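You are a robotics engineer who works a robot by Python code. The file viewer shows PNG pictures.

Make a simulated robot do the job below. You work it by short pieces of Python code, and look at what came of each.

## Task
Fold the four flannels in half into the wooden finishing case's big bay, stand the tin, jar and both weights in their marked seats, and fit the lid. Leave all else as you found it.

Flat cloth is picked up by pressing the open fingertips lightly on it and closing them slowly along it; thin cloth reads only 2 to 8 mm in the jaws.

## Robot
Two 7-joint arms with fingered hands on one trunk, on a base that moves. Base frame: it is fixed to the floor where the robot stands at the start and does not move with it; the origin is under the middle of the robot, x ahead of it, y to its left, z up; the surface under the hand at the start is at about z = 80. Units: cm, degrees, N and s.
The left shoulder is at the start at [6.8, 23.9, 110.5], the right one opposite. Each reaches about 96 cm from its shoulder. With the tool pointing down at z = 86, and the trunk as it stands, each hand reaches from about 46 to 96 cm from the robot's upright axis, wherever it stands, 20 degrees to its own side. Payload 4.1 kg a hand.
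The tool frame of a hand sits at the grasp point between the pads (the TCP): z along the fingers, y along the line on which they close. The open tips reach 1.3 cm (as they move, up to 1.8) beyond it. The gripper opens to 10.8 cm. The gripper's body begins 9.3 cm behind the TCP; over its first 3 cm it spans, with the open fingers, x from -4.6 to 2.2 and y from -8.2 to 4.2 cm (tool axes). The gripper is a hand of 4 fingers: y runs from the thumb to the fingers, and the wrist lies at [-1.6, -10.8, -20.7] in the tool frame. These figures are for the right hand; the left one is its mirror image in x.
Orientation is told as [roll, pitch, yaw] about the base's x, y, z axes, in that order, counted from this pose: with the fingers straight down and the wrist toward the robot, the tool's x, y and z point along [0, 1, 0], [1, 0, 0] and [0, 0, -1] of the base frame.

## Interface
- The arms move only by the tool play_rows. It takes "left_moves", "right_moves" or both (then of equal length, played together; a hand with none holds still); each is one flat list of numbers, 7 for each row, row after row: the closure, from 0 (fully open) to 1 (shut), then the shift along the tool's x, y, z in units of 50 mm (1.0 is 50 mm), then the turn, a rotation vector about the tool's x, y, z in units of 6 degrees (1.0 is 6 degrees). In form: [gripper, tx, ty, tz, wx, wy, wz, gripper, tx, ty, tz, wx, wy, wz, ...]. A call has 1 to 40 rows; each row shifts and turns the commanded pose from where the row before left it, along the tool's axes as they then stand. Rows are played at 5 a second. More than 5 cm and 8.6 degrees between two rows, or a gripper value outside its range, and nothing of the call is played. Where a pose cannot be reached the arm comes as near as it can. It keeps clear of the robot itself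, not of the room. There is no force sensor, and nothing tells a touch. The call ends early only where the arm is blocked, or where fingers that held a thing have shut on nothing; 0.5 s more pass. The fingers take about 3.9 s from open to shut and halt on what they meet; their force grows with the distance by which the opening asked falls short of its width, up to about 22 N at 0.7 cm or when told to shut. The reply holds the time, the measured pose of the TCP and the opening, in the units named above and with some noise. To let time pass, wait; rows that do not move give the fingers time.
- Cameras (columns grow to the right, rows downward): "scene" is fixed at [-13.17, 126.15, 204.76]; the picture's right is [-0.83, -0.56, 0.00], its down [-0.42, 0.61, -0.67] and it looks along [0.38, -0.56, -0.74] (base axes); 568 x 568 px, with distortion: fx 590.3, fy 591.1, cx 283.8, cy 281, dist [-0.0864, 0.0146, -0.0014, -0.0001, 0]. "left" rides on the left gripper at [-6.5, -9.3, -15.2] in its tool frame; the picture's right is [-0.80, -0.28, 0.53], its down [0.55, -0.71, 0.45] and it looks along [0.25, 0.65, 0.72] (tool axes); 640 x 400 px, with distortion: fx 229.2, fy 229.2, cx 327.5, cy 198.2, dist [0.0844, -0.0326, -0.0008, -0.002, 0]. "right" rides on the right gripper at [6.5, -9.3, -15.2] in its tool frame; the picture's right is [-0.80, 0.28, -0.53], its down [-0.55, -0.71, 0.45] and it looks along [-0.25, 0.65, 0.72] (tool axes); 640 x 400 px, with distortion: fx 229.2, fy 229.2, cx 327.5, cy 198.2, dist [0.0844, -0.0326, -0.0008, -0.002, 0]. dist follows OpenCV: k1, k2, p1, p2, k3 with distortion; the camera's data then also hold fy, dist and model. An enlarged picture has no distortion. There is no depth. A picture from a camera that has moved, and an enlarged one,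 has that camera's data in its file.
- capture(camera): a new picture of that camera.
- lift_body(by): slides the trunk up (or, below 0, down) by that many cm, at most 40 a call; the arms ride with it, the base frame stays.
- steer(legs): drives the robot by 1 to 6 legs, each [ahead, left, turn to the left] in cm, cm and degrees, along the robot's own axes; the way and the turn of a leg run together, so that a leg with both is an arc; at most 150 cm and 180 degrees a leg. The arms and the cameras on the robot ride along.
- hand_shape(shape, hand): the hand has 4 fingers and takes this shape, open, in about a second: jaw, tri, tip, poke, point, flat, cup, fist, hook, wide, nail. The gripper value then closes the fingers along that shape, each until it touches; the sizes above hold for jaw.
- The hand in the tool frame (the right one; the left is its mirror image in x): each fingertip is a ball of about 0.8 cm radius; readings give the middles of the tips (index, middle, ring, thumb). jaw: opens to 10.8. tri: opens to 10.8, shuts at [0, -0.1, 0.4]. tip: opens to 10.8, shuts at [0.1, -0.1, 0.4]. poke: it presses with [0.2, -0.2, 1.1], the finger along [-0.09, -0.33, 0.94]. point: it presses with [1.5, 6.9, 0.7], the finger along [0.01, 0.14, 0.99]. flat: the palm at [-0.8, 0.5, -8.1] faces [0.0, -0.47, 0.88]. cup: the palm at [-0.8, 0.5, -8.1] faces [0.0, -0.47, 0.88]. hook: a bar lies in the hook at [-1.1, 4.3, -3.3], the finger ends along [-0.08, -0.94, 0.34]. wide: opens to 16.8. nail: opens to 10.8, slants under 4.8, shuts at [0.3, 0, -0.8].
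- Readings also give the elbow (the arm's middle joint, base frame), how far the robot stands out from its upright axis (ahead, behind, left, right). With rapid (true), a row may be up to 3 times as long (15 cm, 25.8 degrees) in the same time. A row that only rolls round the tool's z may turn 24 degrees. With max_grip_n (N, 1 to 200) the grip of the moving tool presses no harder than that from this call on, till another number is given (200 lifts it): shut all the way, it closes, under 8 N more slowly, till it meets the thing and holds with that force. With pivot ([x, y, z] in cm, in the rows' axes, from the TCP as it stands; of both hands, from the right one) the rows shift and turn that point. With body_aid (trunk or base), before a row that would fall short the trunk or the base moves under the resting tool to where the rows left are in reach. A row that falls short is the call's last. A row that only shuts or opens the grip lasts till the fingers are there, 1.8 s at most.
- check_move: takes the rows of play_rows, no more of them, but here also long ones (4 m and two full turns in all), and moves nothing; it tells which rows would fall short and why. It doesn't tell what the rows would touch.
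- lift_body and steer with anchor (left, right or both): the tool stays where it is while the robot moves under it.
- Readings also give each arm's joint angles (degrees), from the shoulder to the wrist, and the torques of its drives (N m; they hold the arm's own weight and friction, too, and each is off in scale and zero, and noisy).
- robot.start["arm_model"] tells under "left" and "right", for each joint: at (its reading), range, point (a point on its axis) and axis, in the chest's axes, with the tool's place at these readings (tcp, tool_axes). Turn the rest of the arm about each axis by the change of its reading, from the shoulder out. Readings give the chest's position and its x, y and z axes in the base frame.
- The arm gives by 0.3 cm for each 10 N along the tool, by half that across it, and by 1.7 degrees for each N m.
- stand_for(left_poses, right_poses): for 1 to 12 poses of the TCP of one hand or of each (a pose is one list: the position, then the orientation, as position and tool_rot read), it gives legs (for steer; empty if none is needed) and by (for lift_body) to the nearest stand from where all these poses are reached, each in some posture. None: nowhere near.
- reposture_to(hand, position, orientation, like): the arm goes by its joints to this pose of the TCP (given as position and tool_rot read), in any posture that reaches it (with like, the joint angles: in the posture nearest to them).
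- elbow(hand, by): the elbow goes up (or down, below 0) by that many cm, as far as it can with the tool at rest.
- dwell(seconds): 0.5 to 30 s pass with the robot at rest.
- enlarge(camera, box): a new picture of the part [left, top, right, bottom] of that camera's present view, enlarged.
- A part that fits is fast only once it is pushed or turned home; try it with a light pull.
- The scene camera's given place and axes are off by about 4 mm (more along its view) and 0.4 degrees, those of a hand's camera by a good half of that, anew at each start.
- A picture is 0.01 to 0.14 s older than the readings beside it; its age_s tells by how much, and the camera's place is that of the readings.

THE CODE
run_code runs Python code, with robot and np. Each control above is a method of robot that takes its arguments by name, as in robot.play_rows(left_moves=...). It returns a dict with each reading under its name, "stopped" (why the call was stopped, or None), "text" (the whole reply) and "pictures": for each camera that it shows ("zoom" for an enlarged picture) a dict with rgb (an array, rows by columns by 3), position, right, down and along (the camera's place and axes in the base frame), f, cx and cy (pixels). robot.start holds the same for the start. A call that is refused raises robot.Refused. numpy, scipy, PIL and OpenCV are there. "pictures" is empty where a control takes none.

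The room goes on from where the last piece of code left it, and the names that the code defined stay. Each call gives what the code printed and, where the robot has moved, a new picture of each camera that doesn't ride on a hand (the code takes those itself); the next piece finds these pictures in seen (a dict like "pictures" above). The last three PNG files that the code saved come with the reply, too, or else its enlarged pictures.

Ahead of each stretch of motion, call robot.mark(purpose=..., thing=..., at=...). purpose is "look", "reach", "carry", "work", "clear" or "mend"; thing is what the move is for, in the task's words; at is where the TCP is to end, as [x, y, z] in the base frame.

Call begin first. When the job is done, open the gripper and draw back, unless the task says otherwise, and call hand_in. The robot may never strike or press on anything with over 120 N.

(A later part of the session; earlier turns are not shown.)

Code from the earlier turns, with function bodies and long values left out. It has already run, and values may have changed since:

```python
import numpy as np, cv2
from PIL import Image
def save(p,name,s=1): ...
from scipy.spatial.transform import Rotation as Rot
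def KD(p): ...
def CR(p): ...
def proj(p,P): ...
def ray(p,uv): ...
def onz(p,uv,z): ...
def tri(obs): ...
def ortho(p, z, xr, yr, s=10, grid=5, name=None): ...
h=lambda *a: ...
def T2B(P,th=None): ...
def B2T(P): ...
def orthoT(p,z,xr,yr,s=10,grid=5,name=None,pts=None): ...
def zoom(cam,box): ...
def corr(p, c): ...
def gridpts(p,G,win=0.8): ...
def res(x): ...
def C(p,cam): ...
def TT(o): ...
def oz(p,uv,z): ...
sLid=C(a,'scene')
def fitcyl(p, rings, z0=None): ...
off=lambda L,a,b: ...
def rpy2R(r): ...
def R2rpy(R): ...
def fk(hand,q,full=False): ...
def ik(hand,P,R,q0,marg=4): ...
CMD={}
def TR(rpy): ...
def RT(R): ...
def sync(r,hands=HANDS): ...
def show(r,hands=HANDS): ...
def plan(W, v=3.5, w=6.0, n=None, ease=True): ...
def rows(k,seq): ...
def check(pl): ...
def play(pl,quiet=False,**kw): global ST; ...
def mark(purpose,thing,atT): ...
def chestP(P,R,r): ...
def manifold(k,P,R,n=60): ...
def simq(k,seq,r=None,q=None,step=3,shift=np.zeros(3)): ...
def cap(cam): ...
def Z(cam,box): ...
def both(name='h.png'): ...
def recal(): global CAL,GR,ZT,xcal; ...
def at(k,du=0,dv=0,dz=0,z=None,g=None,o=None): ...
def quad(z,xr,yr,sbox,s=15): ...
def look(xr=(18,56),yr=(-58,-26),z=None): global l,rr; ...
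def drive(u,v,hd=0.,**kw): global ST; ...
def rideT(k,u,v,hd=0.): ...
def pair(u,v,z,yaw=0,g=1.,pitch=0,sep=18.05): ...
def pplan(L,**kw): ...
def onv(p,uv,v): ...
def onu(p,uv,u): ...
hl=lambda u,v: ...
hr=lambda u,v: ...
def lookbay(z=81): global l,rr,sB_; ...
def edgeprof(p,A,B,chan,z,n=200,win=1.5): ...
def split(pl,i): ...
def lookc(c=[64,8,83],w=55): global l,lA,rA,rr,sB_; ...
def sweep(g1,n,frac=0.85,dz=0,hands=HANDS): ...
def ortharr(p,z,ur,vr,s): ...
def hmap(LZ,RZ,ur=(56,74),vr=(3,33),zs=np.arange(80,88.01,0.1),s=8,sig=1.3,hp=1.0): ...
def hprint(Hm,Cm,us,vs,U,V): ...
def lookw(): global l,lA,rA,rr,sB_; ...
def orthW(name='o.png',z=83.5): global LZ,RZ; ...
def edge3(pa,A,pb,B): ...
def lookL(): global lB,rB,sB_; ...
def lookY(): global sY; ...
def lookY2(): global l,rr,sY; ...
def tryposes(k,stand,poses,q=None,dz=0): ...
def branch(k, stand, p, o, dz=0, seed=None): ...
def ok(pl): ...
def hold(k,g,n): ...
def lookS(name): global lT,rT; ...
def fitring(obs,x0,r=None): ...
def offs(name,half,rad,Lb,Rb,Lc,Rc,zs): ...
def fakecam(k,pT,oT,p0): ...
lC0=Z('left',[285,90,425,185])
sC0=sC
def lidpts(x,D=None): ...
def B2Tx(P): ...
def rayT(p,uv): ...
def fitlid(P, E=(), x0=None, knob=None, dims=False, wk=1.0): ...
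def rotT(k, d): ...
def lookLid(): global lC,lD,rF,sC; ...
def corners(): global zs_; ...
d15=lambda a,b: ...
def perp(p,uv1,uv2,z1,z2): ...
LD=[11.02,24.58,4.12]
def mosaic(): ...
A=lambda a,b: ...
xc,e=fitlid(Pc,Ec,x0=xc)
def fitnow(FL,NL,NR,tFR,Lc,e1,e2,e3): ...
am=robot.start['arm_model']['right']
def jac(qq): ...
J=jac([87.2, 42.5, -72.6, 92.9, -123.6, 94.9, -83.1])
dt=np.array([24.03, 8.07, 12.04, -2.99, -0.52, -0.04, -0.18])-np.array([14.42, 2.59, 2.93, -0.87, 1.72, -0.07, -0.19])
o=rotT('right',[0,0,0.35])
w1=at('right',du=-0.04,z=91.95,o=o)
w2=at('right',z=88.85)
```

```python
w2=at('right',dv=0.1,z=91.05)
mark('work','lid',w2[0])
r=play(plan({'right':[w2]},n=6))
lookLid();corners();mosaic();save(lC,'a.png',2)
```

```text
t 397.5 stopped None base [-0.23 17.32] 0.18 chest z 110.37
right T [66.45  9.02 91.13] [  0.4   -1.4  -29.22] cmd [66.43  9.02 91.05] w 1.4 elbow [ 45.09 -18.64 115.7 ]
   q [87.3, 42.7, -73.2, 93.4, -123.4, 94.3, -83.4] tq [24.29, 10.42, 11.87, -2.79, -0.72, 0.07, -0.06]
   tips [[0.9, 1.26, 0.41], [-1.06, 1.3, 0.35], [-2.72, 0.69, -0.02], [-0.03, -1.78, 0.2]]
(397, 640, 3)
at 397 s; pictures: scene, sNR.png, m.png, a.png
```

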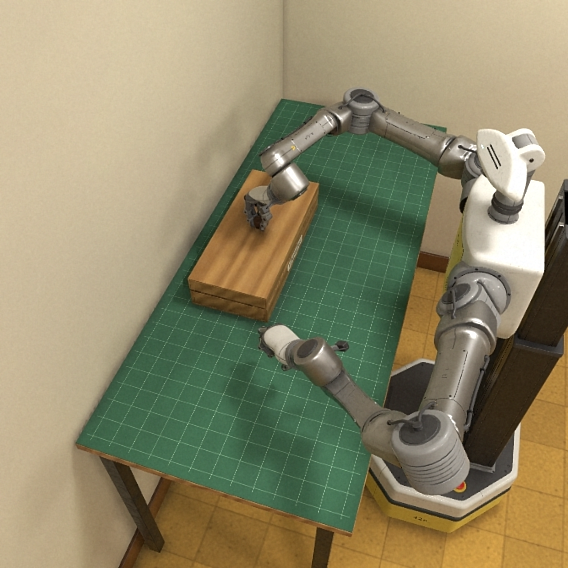

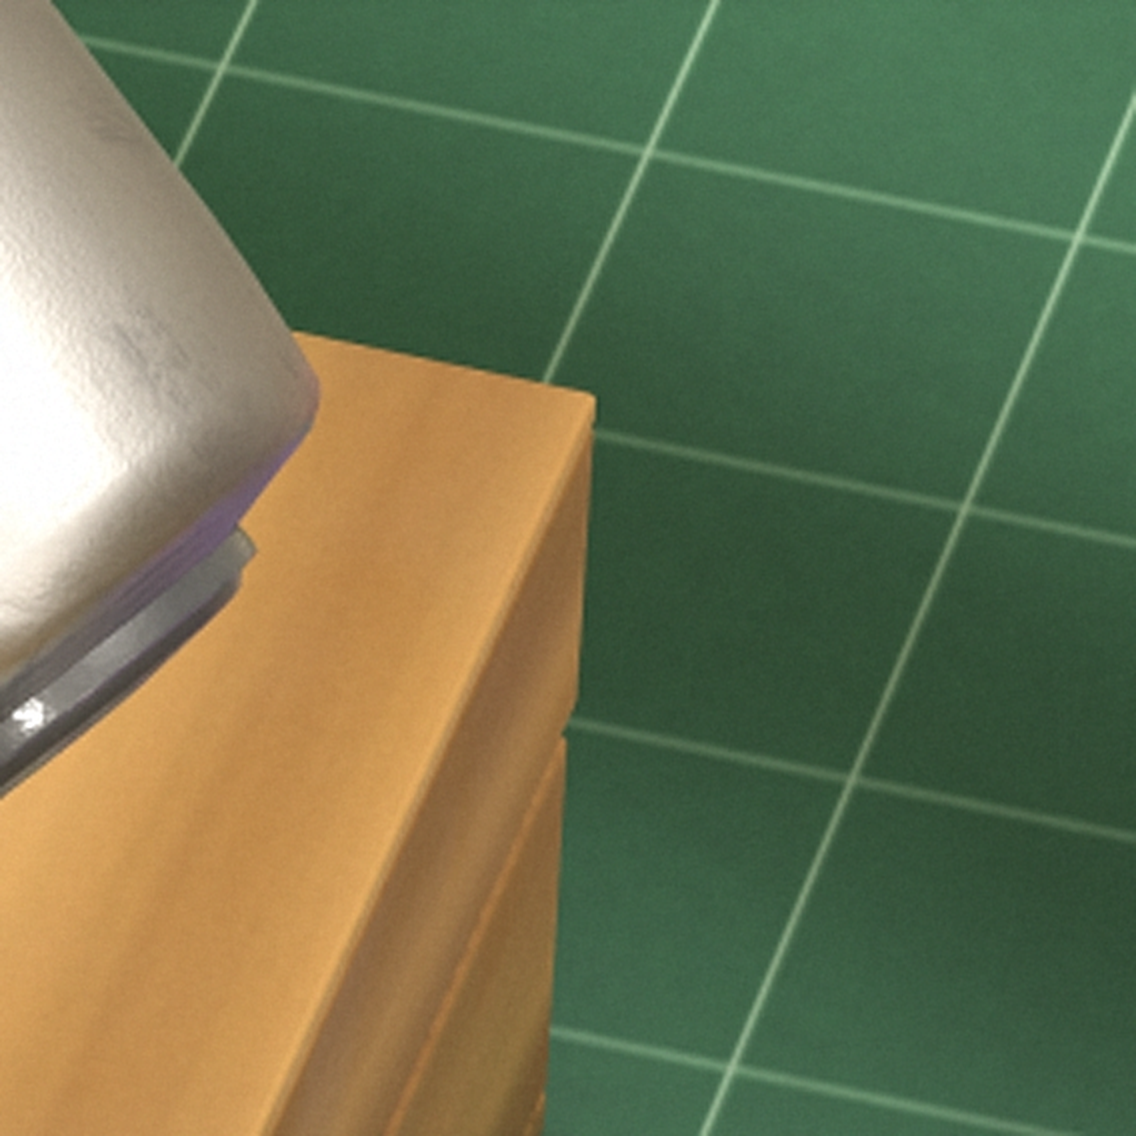

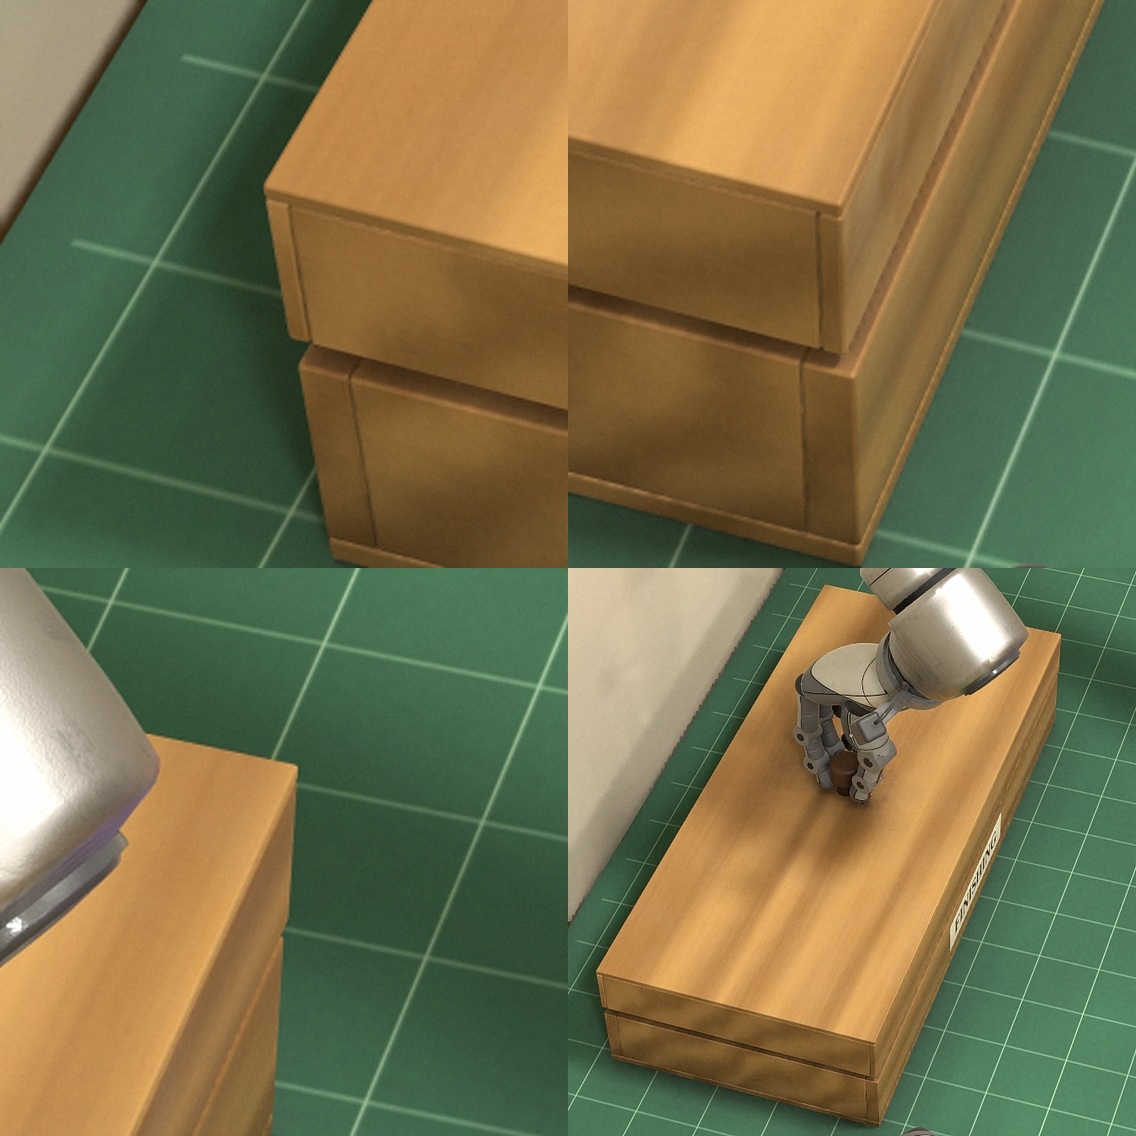

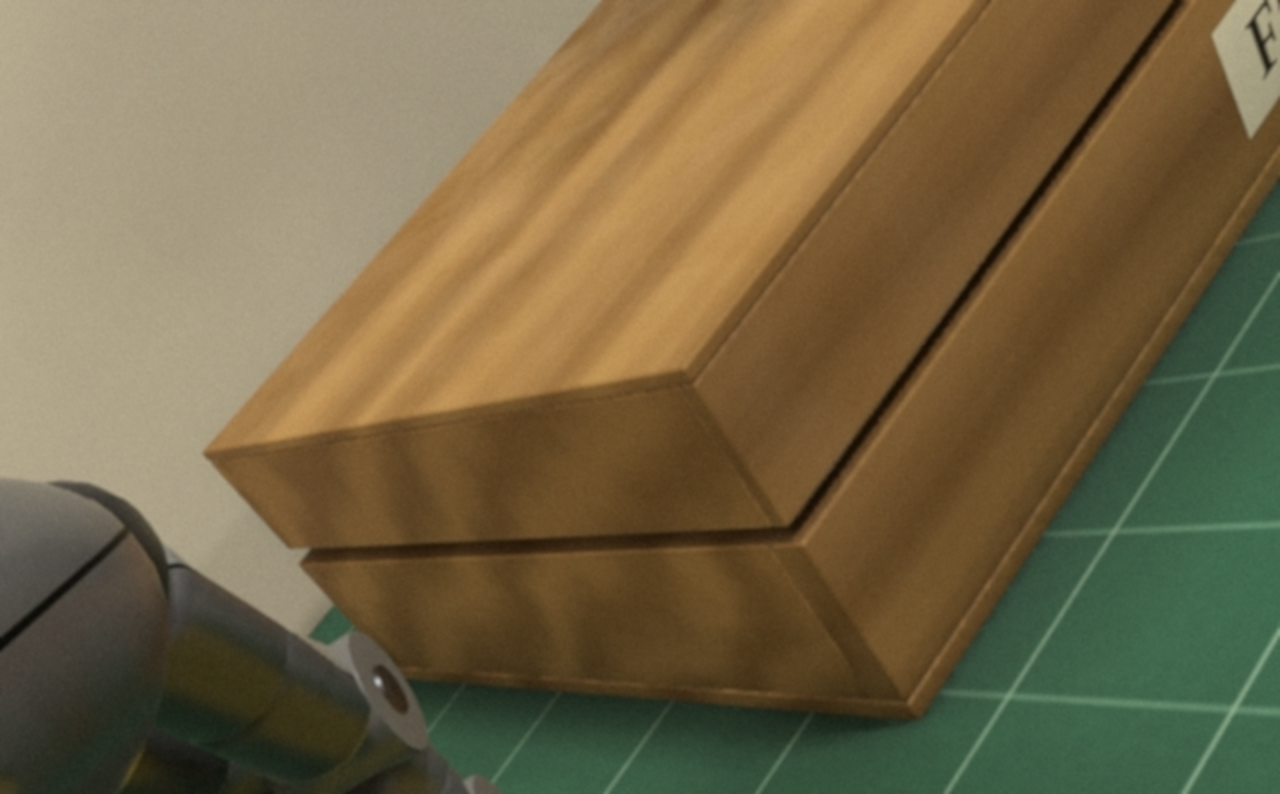

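```python
w2=at('right',du=-0.03,dv=0.08,z=90.5)
mark('carry','lid',w2[0])
r=play(plan({'right':[w2]},n=4))
w3=at('right',z=90.75,g=0.55)
mark('clear','lid',w3[0])
P,R,g=CMD['right']
pl={'right':[(P+np.array([0,0,dz]),R,g_) for dz,g_ in zip([0,0.05,0.1,0.15,0.2,0.25,0.25,0.25],[0.84,0.78,0.72,0.66,0.6,0.55,0.55,0.55])]}
r=play(pl)
lookLid();corners();mosaic();save(lC,'a.png',2);save(rF,'r.png',2)
```

```text
t 398.8 stopped None base [-0.23 17.32] 0.18 chest z 110.38
right T [66.4   9.12 90.75] [  0.4   -1.4  -29.22] cmd [66.4  9.1 90.5] w 1.37 elbow [ 45.12 -18.54 115.5 ]
   q [87.0, 42.4, -73.4, 93.4, -123.7, 94.1, -83.1] tq [21.19, 6.78, 9.64, -2.46, 0.06, 0.24, -0.23]
   tips [[0.89, 1.35, 0.38], [-1.06, 1.3, 0.35], [-2.72, 0.69, -0.02], [0.03, -1.66, 0.15]]
t 401.7 stopped None base [-0.23 17.32] 0.18 chest z 110.37
right T [66.39  9.13 90.84] [  0.4   -1.2  -29.22] cmd [66.4   9.1  90.75] w 5.29 elbow [ 45.12 -18.54 115.5 ]
   q [87.0, 42.4, -73.3, 93.2, -123.4, 94.0, -83.3] tq [21.17, 8.67, 9.89, -2.94, -0.51, 0.08, -0.17]
   tips [[0.86, 3.15, 0.43], [-1.03, 3.15, 0.4], [-2.79, 3.17, 0.06], [-0.34, -3.76, 0.26]]
(397, 640, 3)
at 402 s; pictures: scene, m.png, a.png, r.png
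```

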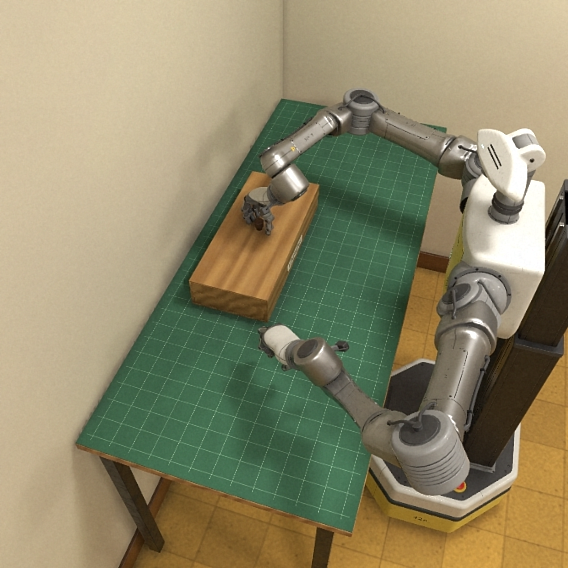

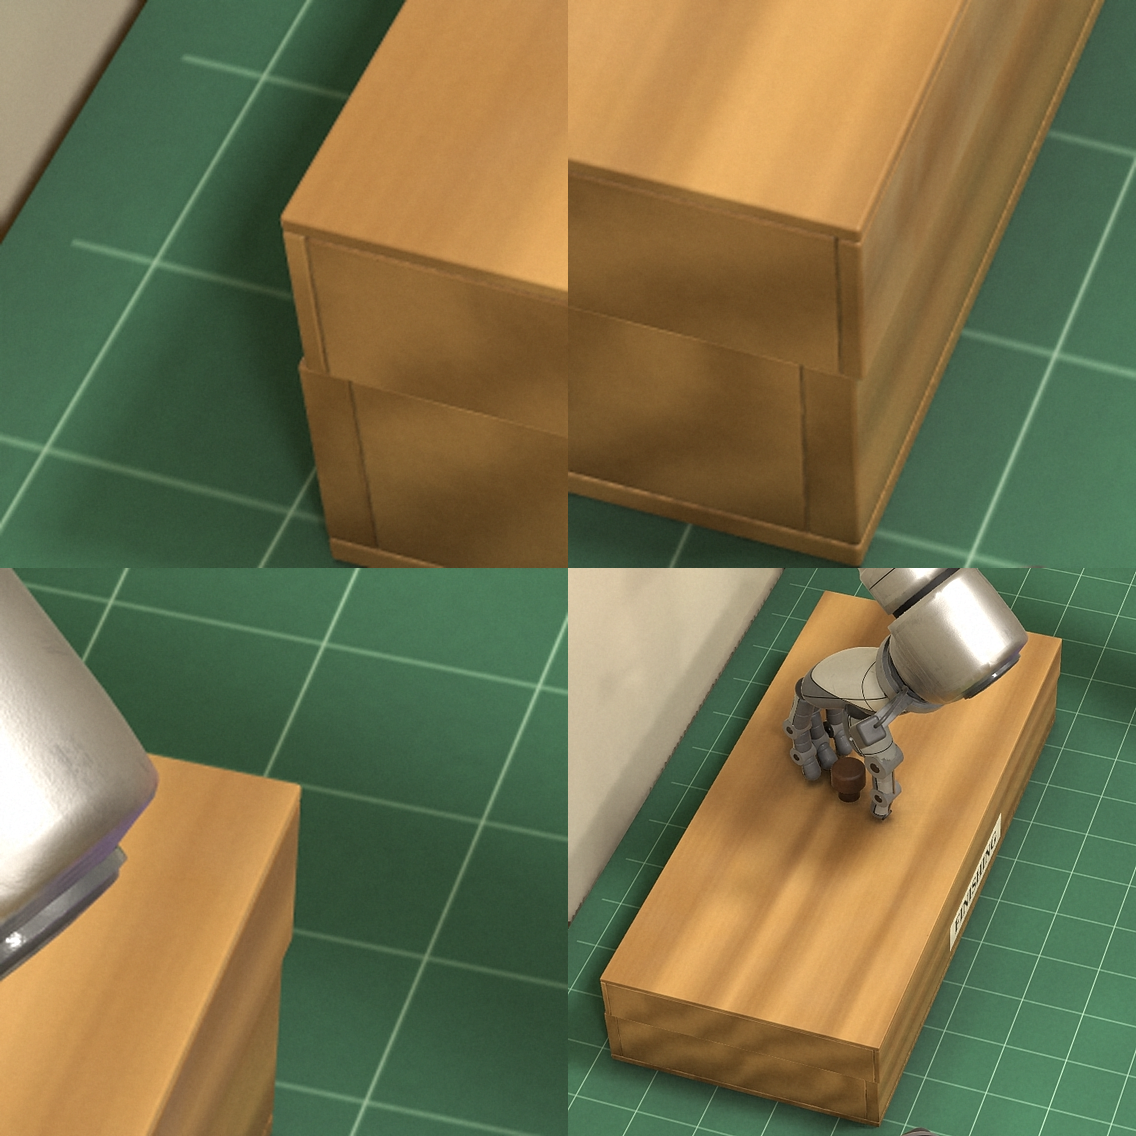

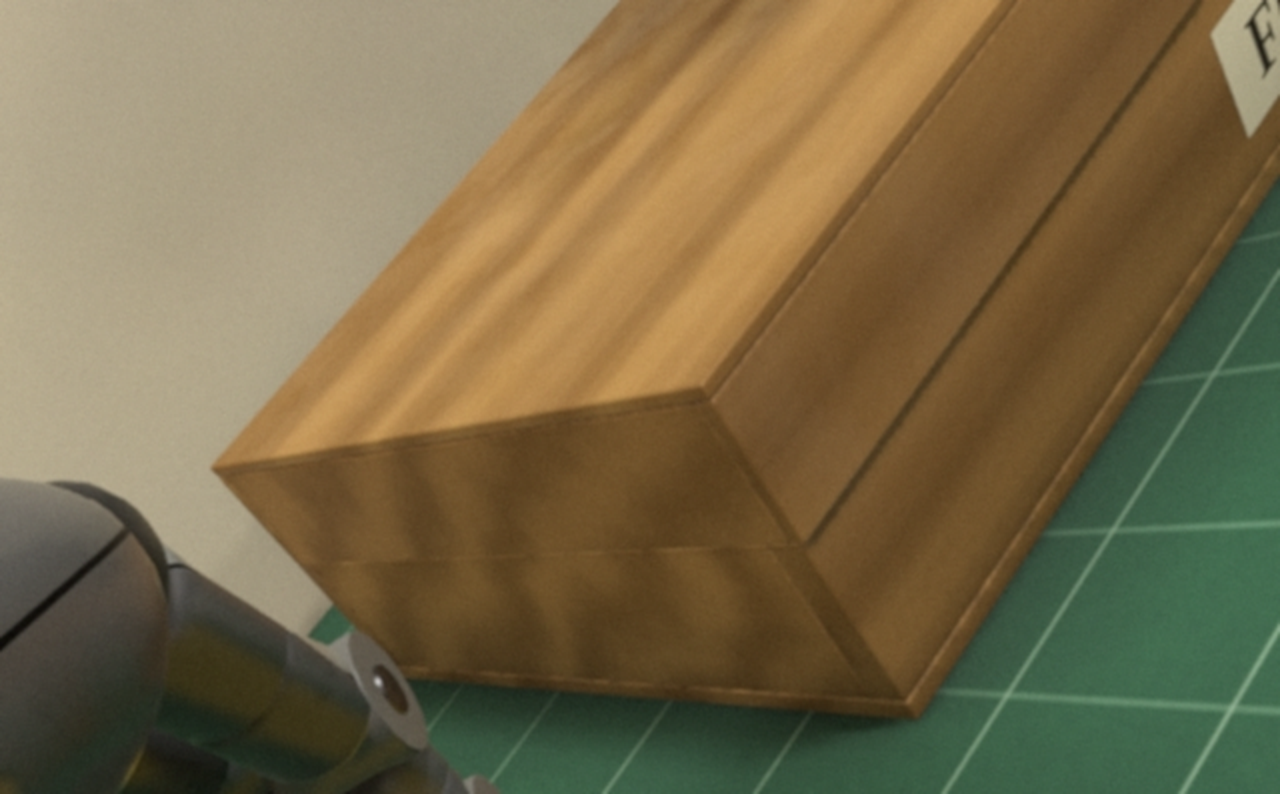

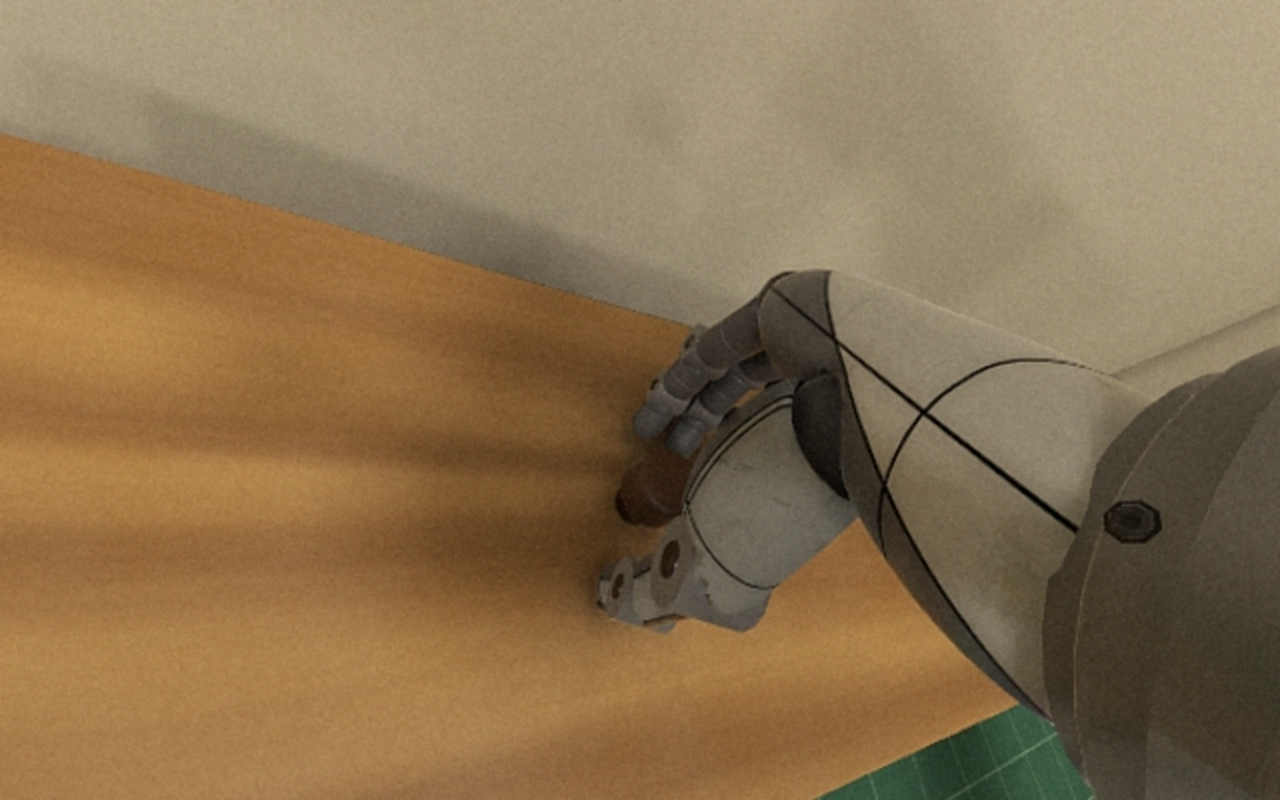

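```python
o=RT(CMD['right'][1]);ol=RT(CMD['left'][1])
W={'right':[((66.4,9.1,95.5),o,0.4),((62,4,99),o,0.22),((52,-10,99),o,0.0)],
   'left':[((48,48,89.5),ol,0.38),((47.5,48.5,92),ol,0.22),((46,49,97),ol,0.0)]}
pl=plan(W)
ok(pl)
mark('clear','lid',W['right'][-1][0])
r=play(pl)
lookLid();corners();mosaic()
rr_=cap('right');ll_=cap('left');Image.fromarray(np.vstack([ll_['rgb'],rr_['rgb']])).resize((960,1200),Image.LANCZOS).save('h.png')
save(Z('scene',[165,155,345,335]),'b.png',2)
```

```text
t 406.3 stopped None base [-0.23 17.32] 0.18 chest z 110.43
right T [ 52.06 -10.06  99.06] [  0.5   -1.4  -29.22] cmd [ 52. -10.  99.] w 10.47 elbow [ 29.   -37.08 121.7 ]
   q [85.0, 80.8, -65.8, 126.0, -110.8, 93.6, -87.3] tq [14.96, 5.07, 8.73, -4.9, -0.31, 0.0, -0.05]
   tips [[0.9, 6.04, 0.38], [-0.95, 6.18, 0.35], [-2.79, 6.25, 0.19], [-0.69, -6.09, 0.17]]
left T [46.04 49.   96.92] [ -0.   -14.7  -35.12] cmd [46. 49. 97.] w 10.47 elbow [  7.35  75.76 128.3 ]
   q [18.2, 120.0, -40.0, 144.6, 31.2, -7.6, 66.5] tq [7.1, 13.05, 4.64, 0.09, -0.44, 0.44, -0.1]
   tips [[-0.86, 6.12, 0.4], [0.96, 6.09, 0.37], [2.67, -0.66, -6.03], [0.68, -6.14, 0.15]]
(397, 640, 3)
at 406 s; pictures: scene, m.png, h.png, b.png
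```

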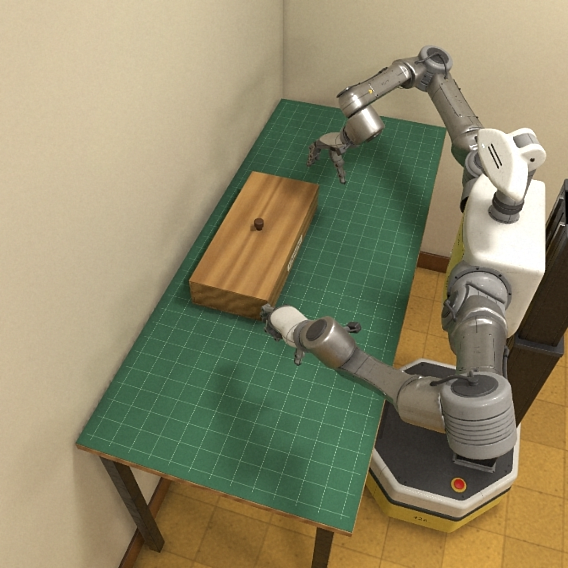

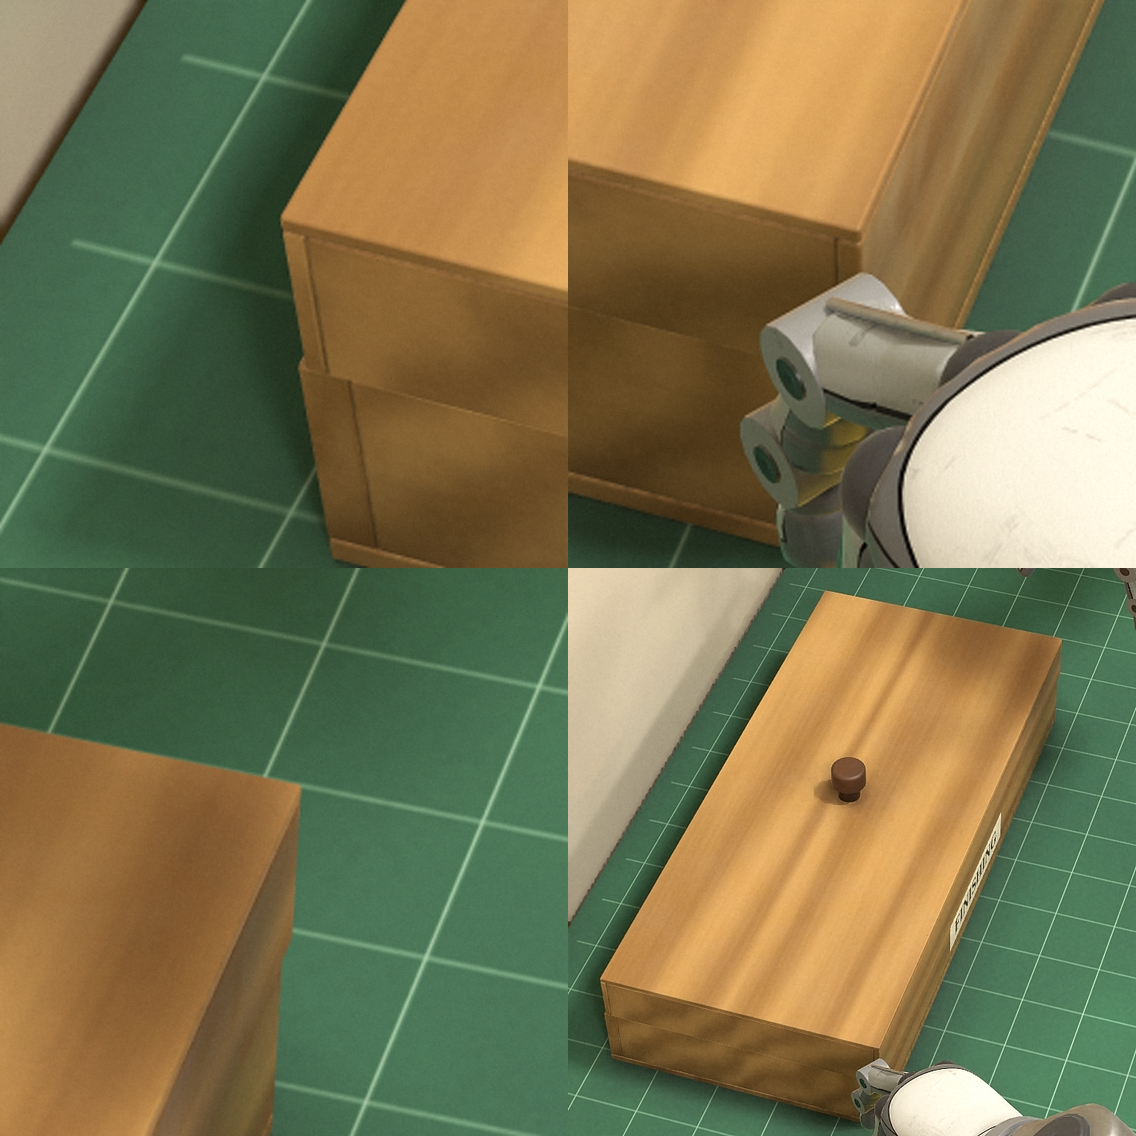

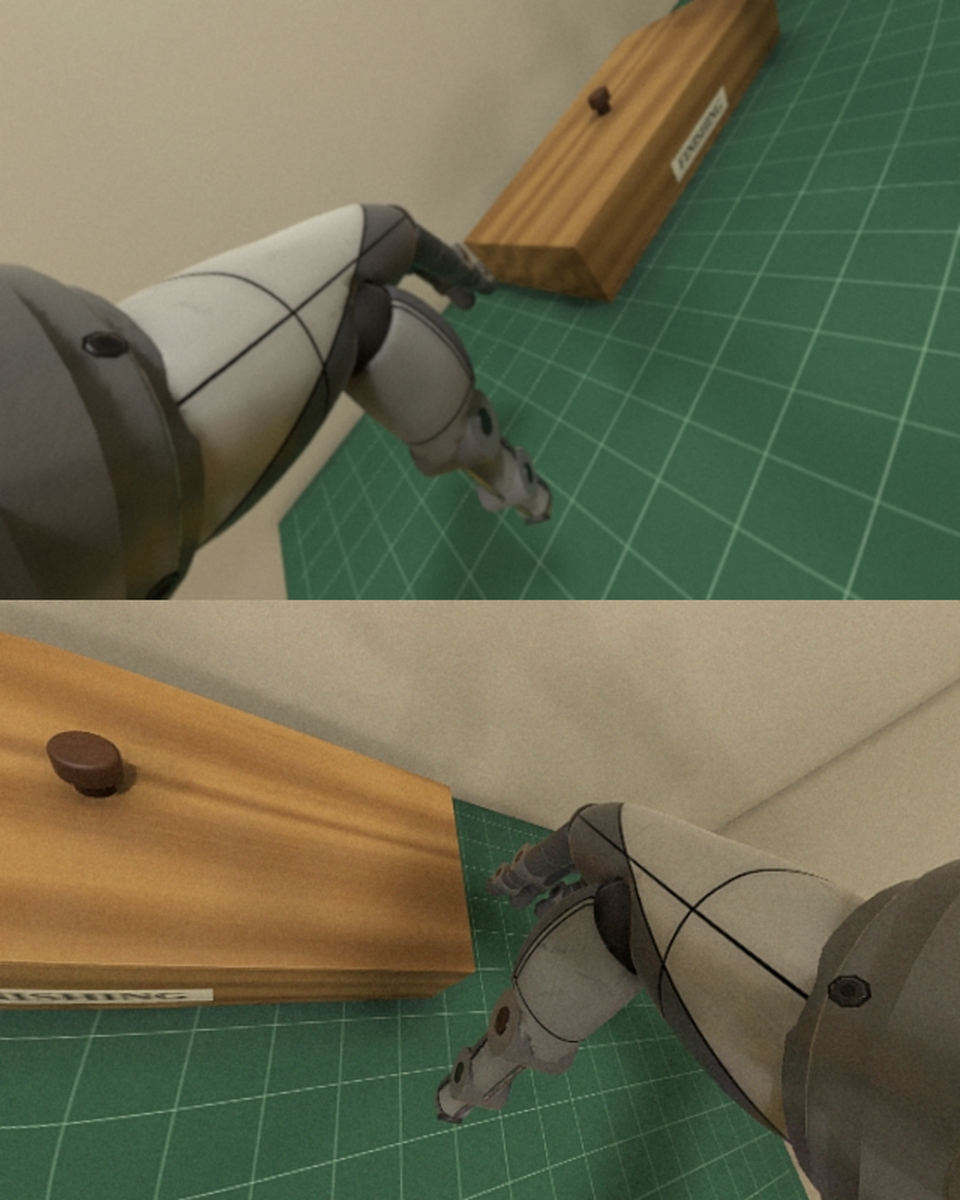

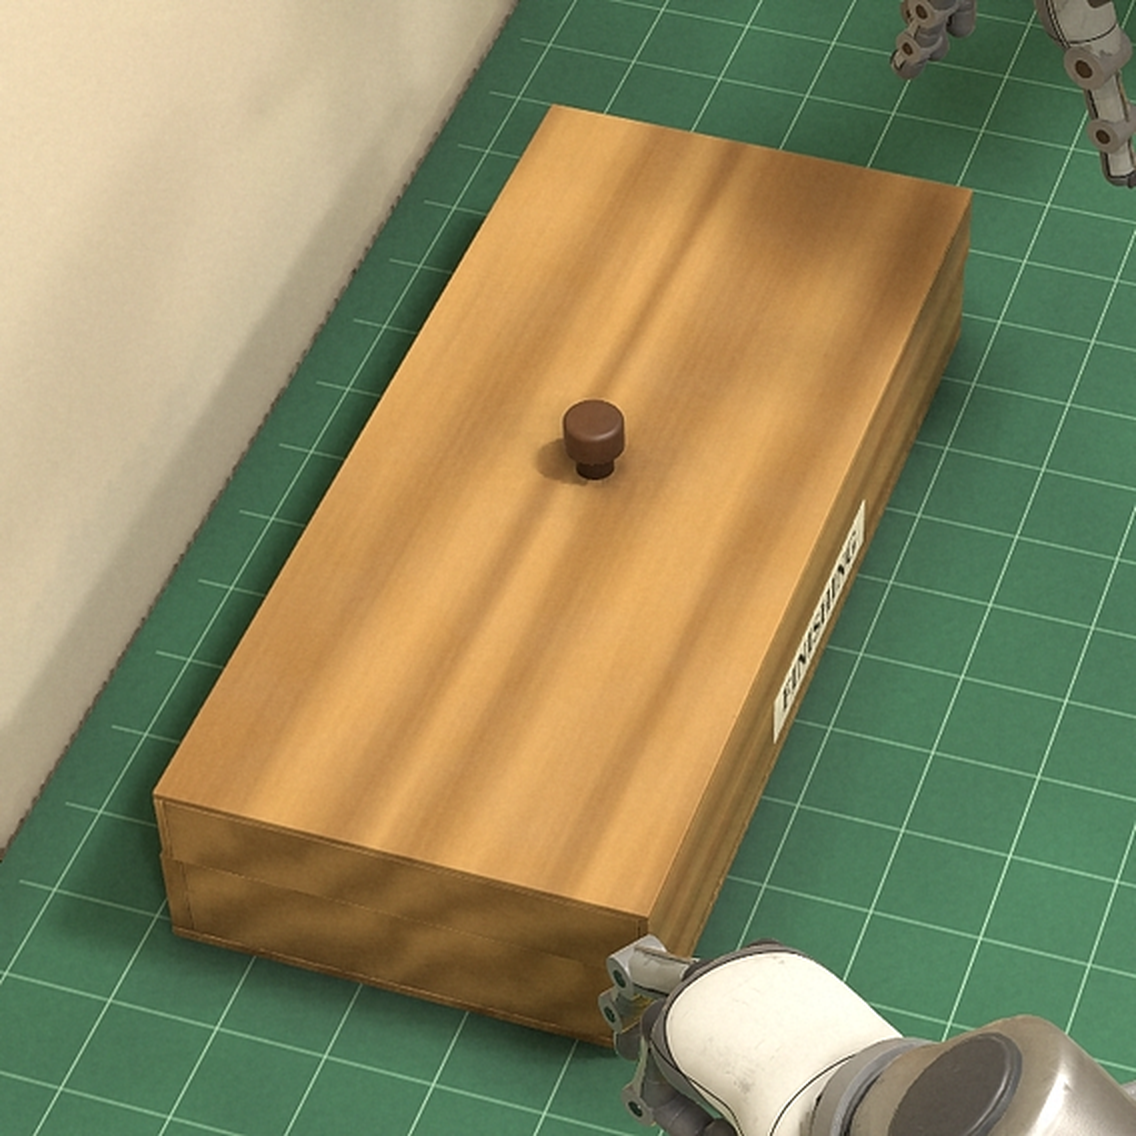

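Request:
hand_in()

```text
Handed in.
```

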